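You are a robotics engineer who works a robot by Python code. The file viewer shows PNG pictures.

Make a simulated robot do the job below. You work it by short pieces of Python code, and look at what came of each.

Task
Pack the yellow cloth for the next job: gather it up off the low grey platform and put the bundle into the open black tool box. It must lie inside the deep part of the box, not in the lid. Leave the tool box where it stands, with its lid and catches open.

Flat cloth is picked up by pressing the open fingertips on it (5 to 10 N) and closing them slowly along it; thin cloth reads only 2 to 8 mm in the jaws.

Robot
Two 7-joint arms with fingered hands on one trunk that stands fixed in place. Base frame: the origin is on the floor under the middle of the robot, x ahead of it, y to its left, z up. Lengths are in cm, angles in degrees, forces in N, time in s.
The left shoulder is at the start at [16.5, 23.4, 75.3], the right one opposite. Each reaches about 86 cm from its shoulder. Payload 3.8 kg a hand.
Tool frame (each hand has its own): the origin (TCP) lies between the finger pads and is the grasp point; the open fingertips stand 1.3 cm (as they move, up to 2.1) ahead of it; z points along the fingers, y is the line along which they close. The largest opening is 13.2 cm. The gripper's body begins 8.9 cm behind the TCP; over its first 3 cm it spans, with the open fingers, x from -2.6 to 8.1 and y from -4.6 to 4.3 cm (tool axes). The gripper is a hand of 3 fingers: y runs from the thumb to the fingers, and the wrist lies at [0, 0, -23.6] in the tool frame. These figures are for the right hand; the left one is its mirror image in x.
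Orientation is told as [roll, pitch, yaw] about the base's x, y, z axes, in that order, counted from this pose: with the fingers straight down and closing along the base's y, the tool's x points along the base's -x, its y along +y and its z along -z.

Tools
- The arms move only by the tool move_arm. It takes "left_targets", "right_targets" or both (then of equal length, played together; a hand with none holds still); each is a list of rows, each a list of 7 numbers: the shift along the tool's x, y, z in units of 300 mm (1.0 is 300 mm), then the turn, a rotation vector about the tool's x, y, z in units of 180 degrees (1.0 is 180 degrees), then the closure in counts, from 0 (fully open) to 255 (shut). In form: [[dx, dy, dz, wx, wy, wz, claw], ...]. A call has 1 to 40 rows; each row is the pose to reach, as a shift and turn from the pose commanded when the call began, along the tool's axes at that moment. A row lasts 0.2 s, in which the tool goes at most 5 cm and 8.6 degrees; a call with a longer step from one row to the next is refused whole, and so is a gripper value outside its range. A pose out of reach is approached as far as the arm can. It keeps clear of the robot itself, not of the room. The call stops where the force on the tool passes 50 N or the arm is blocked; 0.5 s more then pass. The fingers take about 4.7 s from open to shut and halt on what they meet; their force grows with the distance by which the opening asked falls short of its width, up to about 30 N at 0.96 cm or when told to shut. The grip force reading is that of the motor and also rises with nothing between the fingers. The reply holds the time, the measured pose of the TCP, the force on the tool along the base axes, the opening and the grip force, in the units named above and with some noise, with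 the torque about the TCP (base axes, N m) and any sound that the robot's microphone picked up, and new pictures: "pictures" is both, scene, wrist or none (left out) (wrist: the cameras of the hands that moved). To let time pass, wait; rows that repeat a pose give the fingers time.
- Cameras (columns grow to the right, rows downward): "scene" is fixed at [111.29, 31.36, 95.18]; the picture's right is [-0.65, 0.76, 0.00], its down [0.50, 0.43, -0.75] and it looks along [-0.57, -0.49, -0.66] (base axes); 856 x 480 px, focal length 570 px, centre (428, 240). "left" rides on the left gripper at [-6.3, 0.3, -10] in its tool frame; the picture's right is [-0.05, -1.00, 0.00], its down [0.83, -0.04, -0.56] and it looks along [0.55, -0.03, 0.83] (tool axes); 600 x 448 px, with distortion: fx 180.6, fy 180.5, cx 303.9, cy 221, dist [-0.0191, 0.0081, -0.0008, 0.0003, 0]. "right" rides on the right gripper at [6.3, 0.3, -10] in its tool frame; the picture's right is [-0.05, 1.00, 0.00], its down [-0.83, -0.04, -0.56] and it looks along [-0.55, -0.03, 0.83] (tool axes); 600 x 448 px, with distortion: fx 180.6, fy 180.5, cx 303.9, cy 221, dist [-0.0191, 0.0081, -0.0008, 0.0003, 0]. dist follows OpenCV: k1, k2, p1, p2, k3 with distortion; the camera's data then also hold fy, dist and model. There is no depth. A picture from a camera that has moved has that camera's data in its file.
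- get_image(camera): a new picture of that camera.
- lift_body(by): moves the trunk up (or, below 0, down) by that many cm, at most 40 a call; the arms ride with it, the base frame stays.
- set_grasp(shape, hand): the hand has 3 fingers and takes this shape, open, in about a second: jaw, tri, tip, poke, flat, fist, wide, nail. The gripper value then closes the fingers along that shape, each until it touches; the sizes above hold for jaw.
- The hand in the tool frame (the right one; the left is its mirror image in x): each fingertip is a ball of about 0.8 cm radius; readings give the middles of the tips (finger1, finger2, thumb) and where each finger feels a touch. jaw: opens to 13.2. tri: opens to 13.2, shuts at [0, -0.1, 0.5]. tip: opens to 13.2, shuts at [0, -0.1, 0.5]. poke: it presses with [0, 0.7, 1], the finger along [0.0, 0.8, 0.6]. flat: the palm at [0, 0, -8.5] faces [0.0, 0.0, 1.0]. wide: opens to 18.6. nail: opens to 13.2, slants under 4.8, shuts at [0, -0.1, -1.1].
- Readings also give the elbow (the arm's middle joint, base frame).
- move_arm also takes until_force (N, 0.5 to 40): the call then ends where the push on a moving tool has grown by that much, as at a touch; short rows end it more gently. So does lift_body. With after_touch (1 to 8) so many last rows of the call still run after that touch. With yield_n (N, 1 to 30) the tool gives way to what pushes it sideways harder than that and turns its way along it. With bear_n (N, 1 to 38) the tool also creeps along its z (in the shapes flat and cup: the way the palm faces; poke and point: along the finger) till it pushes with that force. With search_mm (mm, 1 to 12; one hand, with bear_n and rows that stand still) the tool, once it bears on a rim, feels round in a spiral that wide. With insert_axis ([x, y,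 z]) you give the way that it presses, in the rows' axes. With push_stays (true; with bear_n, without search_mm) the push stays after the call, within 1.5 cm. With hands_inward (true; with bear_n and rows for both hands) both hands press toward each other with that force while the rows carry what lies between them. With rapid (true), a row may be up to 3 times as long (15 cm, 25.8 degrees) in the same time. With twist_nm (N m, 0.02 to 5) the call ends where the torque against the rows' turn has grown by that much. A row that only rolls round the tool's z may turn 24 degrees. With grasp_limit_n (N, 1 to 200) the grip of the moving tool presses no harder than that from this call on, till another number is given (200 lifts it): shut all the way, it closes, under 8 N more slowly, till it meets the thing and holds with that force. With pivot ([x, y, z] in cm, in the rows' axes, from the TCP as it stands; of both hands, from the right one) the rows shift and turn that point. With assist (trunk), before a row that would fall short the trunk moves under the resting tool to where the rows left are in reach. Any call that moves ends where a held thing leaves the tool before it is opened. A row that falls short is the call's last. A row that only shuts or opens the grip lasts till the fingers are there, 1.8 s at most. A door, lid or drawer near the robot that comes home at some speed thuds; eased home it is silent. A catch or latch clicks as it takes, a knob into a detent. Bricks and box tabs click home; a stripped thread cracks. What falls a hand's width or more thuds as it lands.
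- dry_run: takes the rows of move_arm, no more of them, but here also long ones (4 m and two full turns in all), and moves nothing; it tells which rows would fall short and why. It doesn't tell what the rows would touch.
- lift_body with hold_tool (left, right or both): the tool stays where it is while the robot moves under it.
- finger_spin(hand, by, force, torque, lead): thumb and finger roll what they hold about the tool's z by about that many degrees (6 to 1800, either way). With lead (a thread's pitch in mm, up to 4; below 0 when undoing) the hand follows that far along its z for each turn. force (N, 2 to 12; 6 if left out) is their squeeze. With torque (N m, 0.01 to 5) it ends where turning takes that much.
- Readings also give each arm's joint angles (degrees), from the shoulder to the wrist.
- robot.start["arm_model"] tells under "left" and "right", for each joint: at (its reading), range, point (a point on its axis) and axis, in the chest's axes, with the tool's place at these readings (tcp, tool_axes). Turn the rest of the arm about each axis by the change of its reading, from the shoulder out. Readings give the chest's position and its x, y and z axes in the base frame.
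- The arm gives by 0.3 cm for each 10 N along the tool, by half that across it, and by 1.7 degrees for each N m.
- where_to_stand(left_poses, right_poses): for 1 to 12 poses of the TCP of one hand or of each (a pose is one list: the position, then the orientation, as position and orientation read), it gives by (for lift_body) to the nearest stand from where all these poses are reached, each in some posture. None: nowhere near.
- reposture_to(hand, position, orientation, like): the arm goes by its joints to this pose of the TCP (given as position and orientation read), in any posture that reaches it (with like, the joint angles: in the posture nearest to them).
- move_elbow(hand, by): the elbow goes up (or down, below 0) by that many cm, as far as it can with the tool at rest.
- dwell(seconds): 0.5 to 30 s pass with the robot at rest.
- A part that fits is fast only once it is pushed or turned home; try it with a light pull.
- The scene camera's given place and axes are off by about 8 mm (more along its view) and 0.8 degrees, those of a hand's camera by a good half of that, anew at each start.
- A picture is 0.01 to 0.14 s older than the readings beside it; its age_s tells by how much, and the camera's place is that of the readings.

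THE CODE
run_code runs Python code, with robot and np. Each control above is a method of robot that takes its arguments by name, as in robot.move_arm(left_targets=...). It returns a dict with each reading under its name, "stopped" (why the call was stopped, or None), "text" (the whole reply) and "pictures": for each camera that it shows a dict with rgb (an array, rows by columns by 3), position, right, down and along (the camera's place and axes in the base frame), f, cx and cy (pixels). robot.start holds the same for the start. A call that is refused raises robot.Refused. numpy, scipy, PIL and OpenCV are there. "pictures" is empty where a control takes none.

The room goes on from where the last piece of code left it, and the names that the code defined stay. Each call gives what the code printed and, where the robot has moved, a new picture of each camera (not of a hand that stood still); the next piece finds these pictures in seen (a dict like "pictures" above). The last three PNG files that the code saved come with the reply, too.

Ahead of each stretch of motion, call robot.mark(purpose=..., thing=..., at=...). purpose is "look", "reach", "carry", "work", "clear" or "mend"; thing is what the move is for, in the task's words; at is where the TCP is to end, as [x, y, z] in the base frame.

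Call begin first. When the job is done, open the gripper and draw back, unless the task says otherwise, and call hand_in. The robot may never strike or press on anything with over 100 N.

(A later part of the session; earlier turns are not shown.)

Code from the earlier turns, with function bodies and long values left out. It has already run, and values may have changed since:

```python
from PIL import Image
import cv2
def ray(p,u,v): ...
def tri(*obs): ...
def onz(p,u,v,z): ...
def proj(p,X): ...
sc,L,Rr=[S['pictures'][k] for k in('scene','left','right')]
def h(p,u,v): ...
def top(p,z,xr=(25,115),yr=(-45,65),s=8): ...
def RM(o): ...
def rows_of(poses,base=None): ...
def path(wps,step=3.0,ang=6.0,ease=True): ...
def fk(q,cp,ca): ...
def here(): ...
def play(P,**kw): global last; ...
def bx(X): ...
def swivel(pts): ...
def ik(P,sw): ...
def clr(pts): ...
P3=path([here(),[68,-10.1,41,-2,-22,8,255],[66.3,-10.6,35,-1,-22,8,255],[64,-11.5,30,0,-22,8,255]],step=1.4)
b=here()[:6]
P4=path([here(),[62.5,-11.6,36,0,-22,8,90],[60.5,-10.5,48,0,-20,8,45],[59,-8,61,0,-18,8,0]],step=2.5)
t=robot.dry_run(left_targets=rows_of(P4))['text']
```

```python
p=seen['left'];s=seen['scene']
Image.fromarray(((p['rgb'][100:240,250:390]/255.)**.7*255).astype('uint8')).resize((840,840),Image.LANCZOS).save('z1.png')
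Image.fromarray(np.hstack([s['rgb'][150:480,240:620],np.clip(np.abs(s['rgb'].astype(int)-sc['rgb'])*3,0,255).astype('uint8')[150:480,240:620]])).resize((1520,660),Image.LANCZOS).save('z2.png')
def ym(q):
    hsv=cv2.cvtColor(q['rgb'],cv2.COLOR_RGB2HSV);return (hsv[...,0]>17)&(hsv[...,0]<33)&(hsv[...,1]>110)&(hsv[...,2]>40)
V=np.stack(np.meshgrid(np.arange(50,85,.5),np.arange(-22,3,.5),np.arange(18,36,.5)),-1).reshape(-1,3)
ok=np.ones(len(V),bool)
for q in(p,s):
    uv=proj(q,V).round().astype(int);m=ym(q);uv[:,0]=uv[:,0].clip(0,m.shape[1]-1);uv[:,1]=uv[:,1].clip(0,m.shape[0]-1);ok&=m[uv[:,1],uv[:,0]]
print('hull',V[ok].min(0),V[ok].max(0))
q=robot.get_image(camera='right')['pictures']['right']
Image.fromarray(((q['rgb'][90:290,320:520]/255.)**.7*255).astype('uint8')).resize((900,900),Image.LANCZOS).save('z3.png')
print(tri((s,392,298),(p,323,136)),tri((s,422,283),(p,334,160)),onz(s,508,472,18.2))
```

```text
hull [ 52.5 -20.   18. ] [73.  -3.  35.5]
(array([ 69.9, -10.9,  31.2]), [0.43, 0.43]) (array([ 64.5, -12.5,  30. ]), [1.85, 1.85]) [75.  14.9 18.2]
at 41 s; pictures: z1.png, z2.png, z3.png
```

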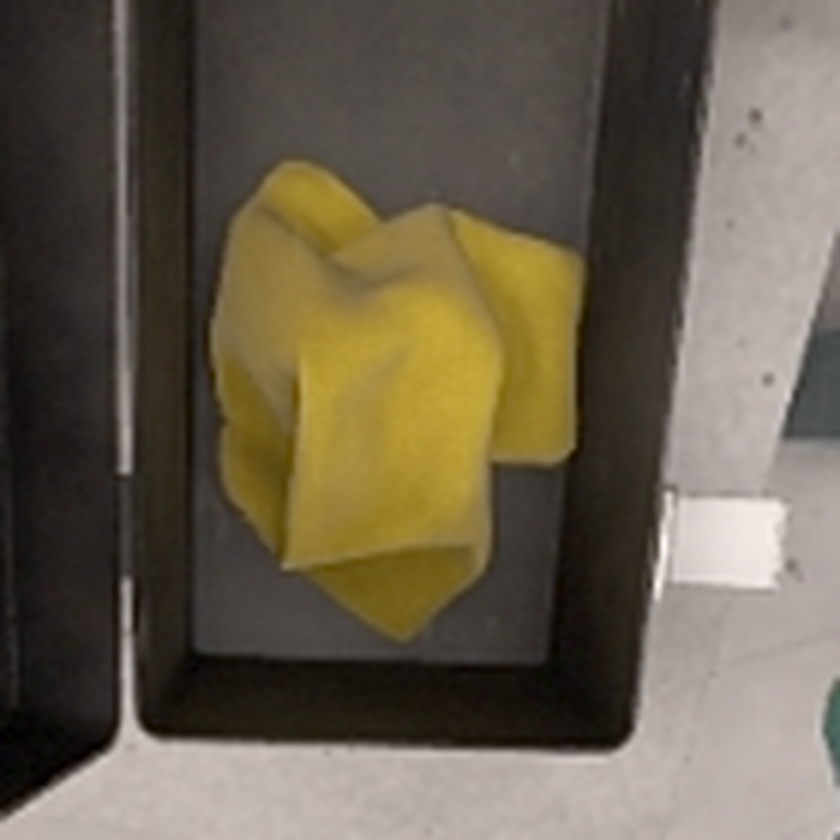

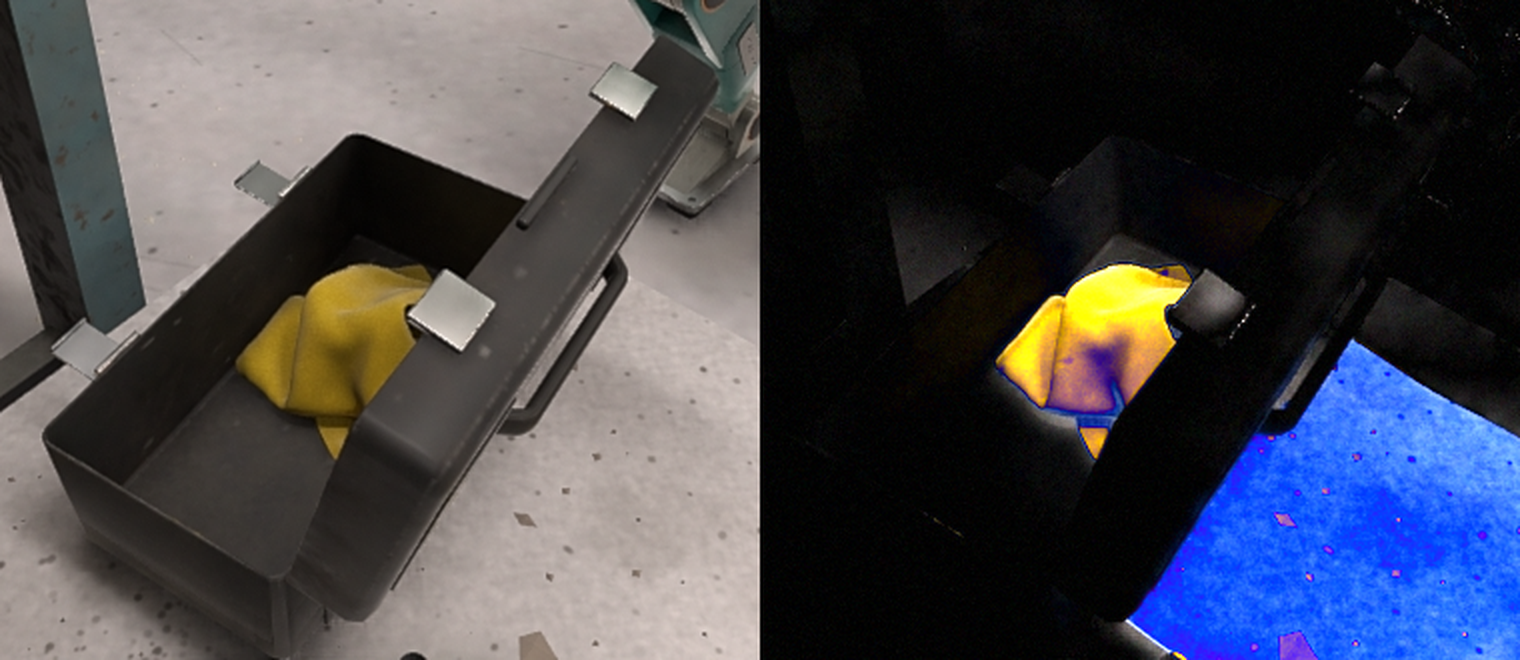

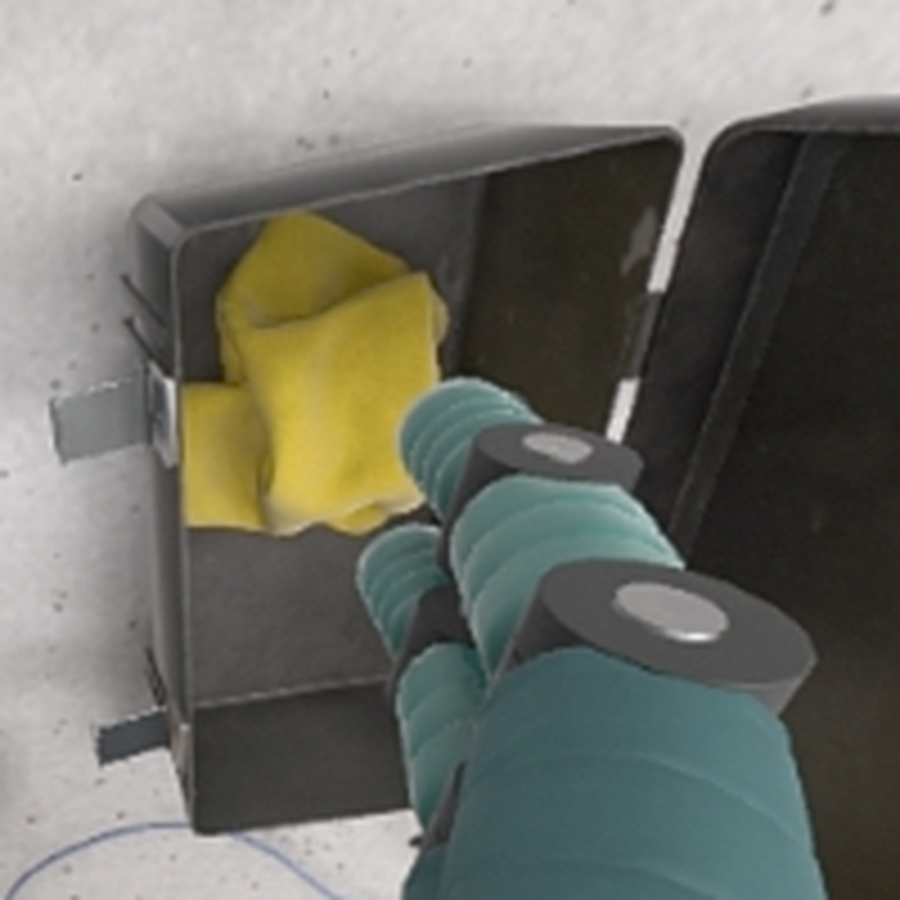

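```python
for a,b in [((414.9,151.1),(297.2,195)),((373.3,162.2),(331.3,190)),((380.4,207.8),(323.3,134.5))]: print(tri((q,*a),(p,*b)))
uv=proj(q,V).round().astype(int);m=ym(q);ok3=ok&m[uv[:,1].clip(0,447),uv[:,0].clip(0,599)]
for z in np.arange(24,36,1.):
    W=V[ok3&(V[:,2]==z)];print(z,len(W)/4,(W.min(0),W.max(0)) if len(W) else '')
print(tri((q,414.9,151.1),(p,297.2,195)),tri((s,407,287),(p,333,159)),tri((s,407,287),(q,384,197)))
```

```text
(array([55.6, -7.5, 23.7]), [0.19, 0.19])
(array([ 58.3, -16.4,  22.2]), [0.04, 0.04])
(array([ 72.1, -11.5,  20.7]), [0.21, 0.21])
24.0 117.0 (array([ 56., -17.,  24.]), array([70.5, -5.5, 24. ]))
25.0 95.75 (array([ 57., -16.,  25.]), array([70., -6., 25.]))
26.0 75.5 (array([ 58. , -15.5,  26. ]), array([69.5, -6.5, 26. ]))
27.0 54.25 (array([ 58.5, -14.5,  27. ]), array([69., -7., 27.]))
28.0 32.75 (array([ 59.5, -14. ,  28. ]), array([68., -8., 28.]))
29.0 19.0 (array([ 62.5, -13. ,  29. ]), array([67.5, -8. , 29. ]))
30.0 9.5 (array([ 63.5, -12.5,  30. ]), array([67. , -8.5, 30. ]))
31.0 2.25 (array([ 64. , -11.5,  31. ]), array([ 66.5, -10. ,  31. ]))
32.0 0.0 
33.0 0.0 
34.0 0.0 
35.0 0.0 
(array([55.6, -7.5, 23.7]), [0.19, 0.19]) (array([ 65.4, -13.4,  28.7]), [0.69, 0.69]) (array([ 64.8, -13.9,  27.6]), [0.63, 0.63])
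at 41 s; pictures: none, as the robot has not moved
```

Request:
hand_in()

```text
Handed in.
```

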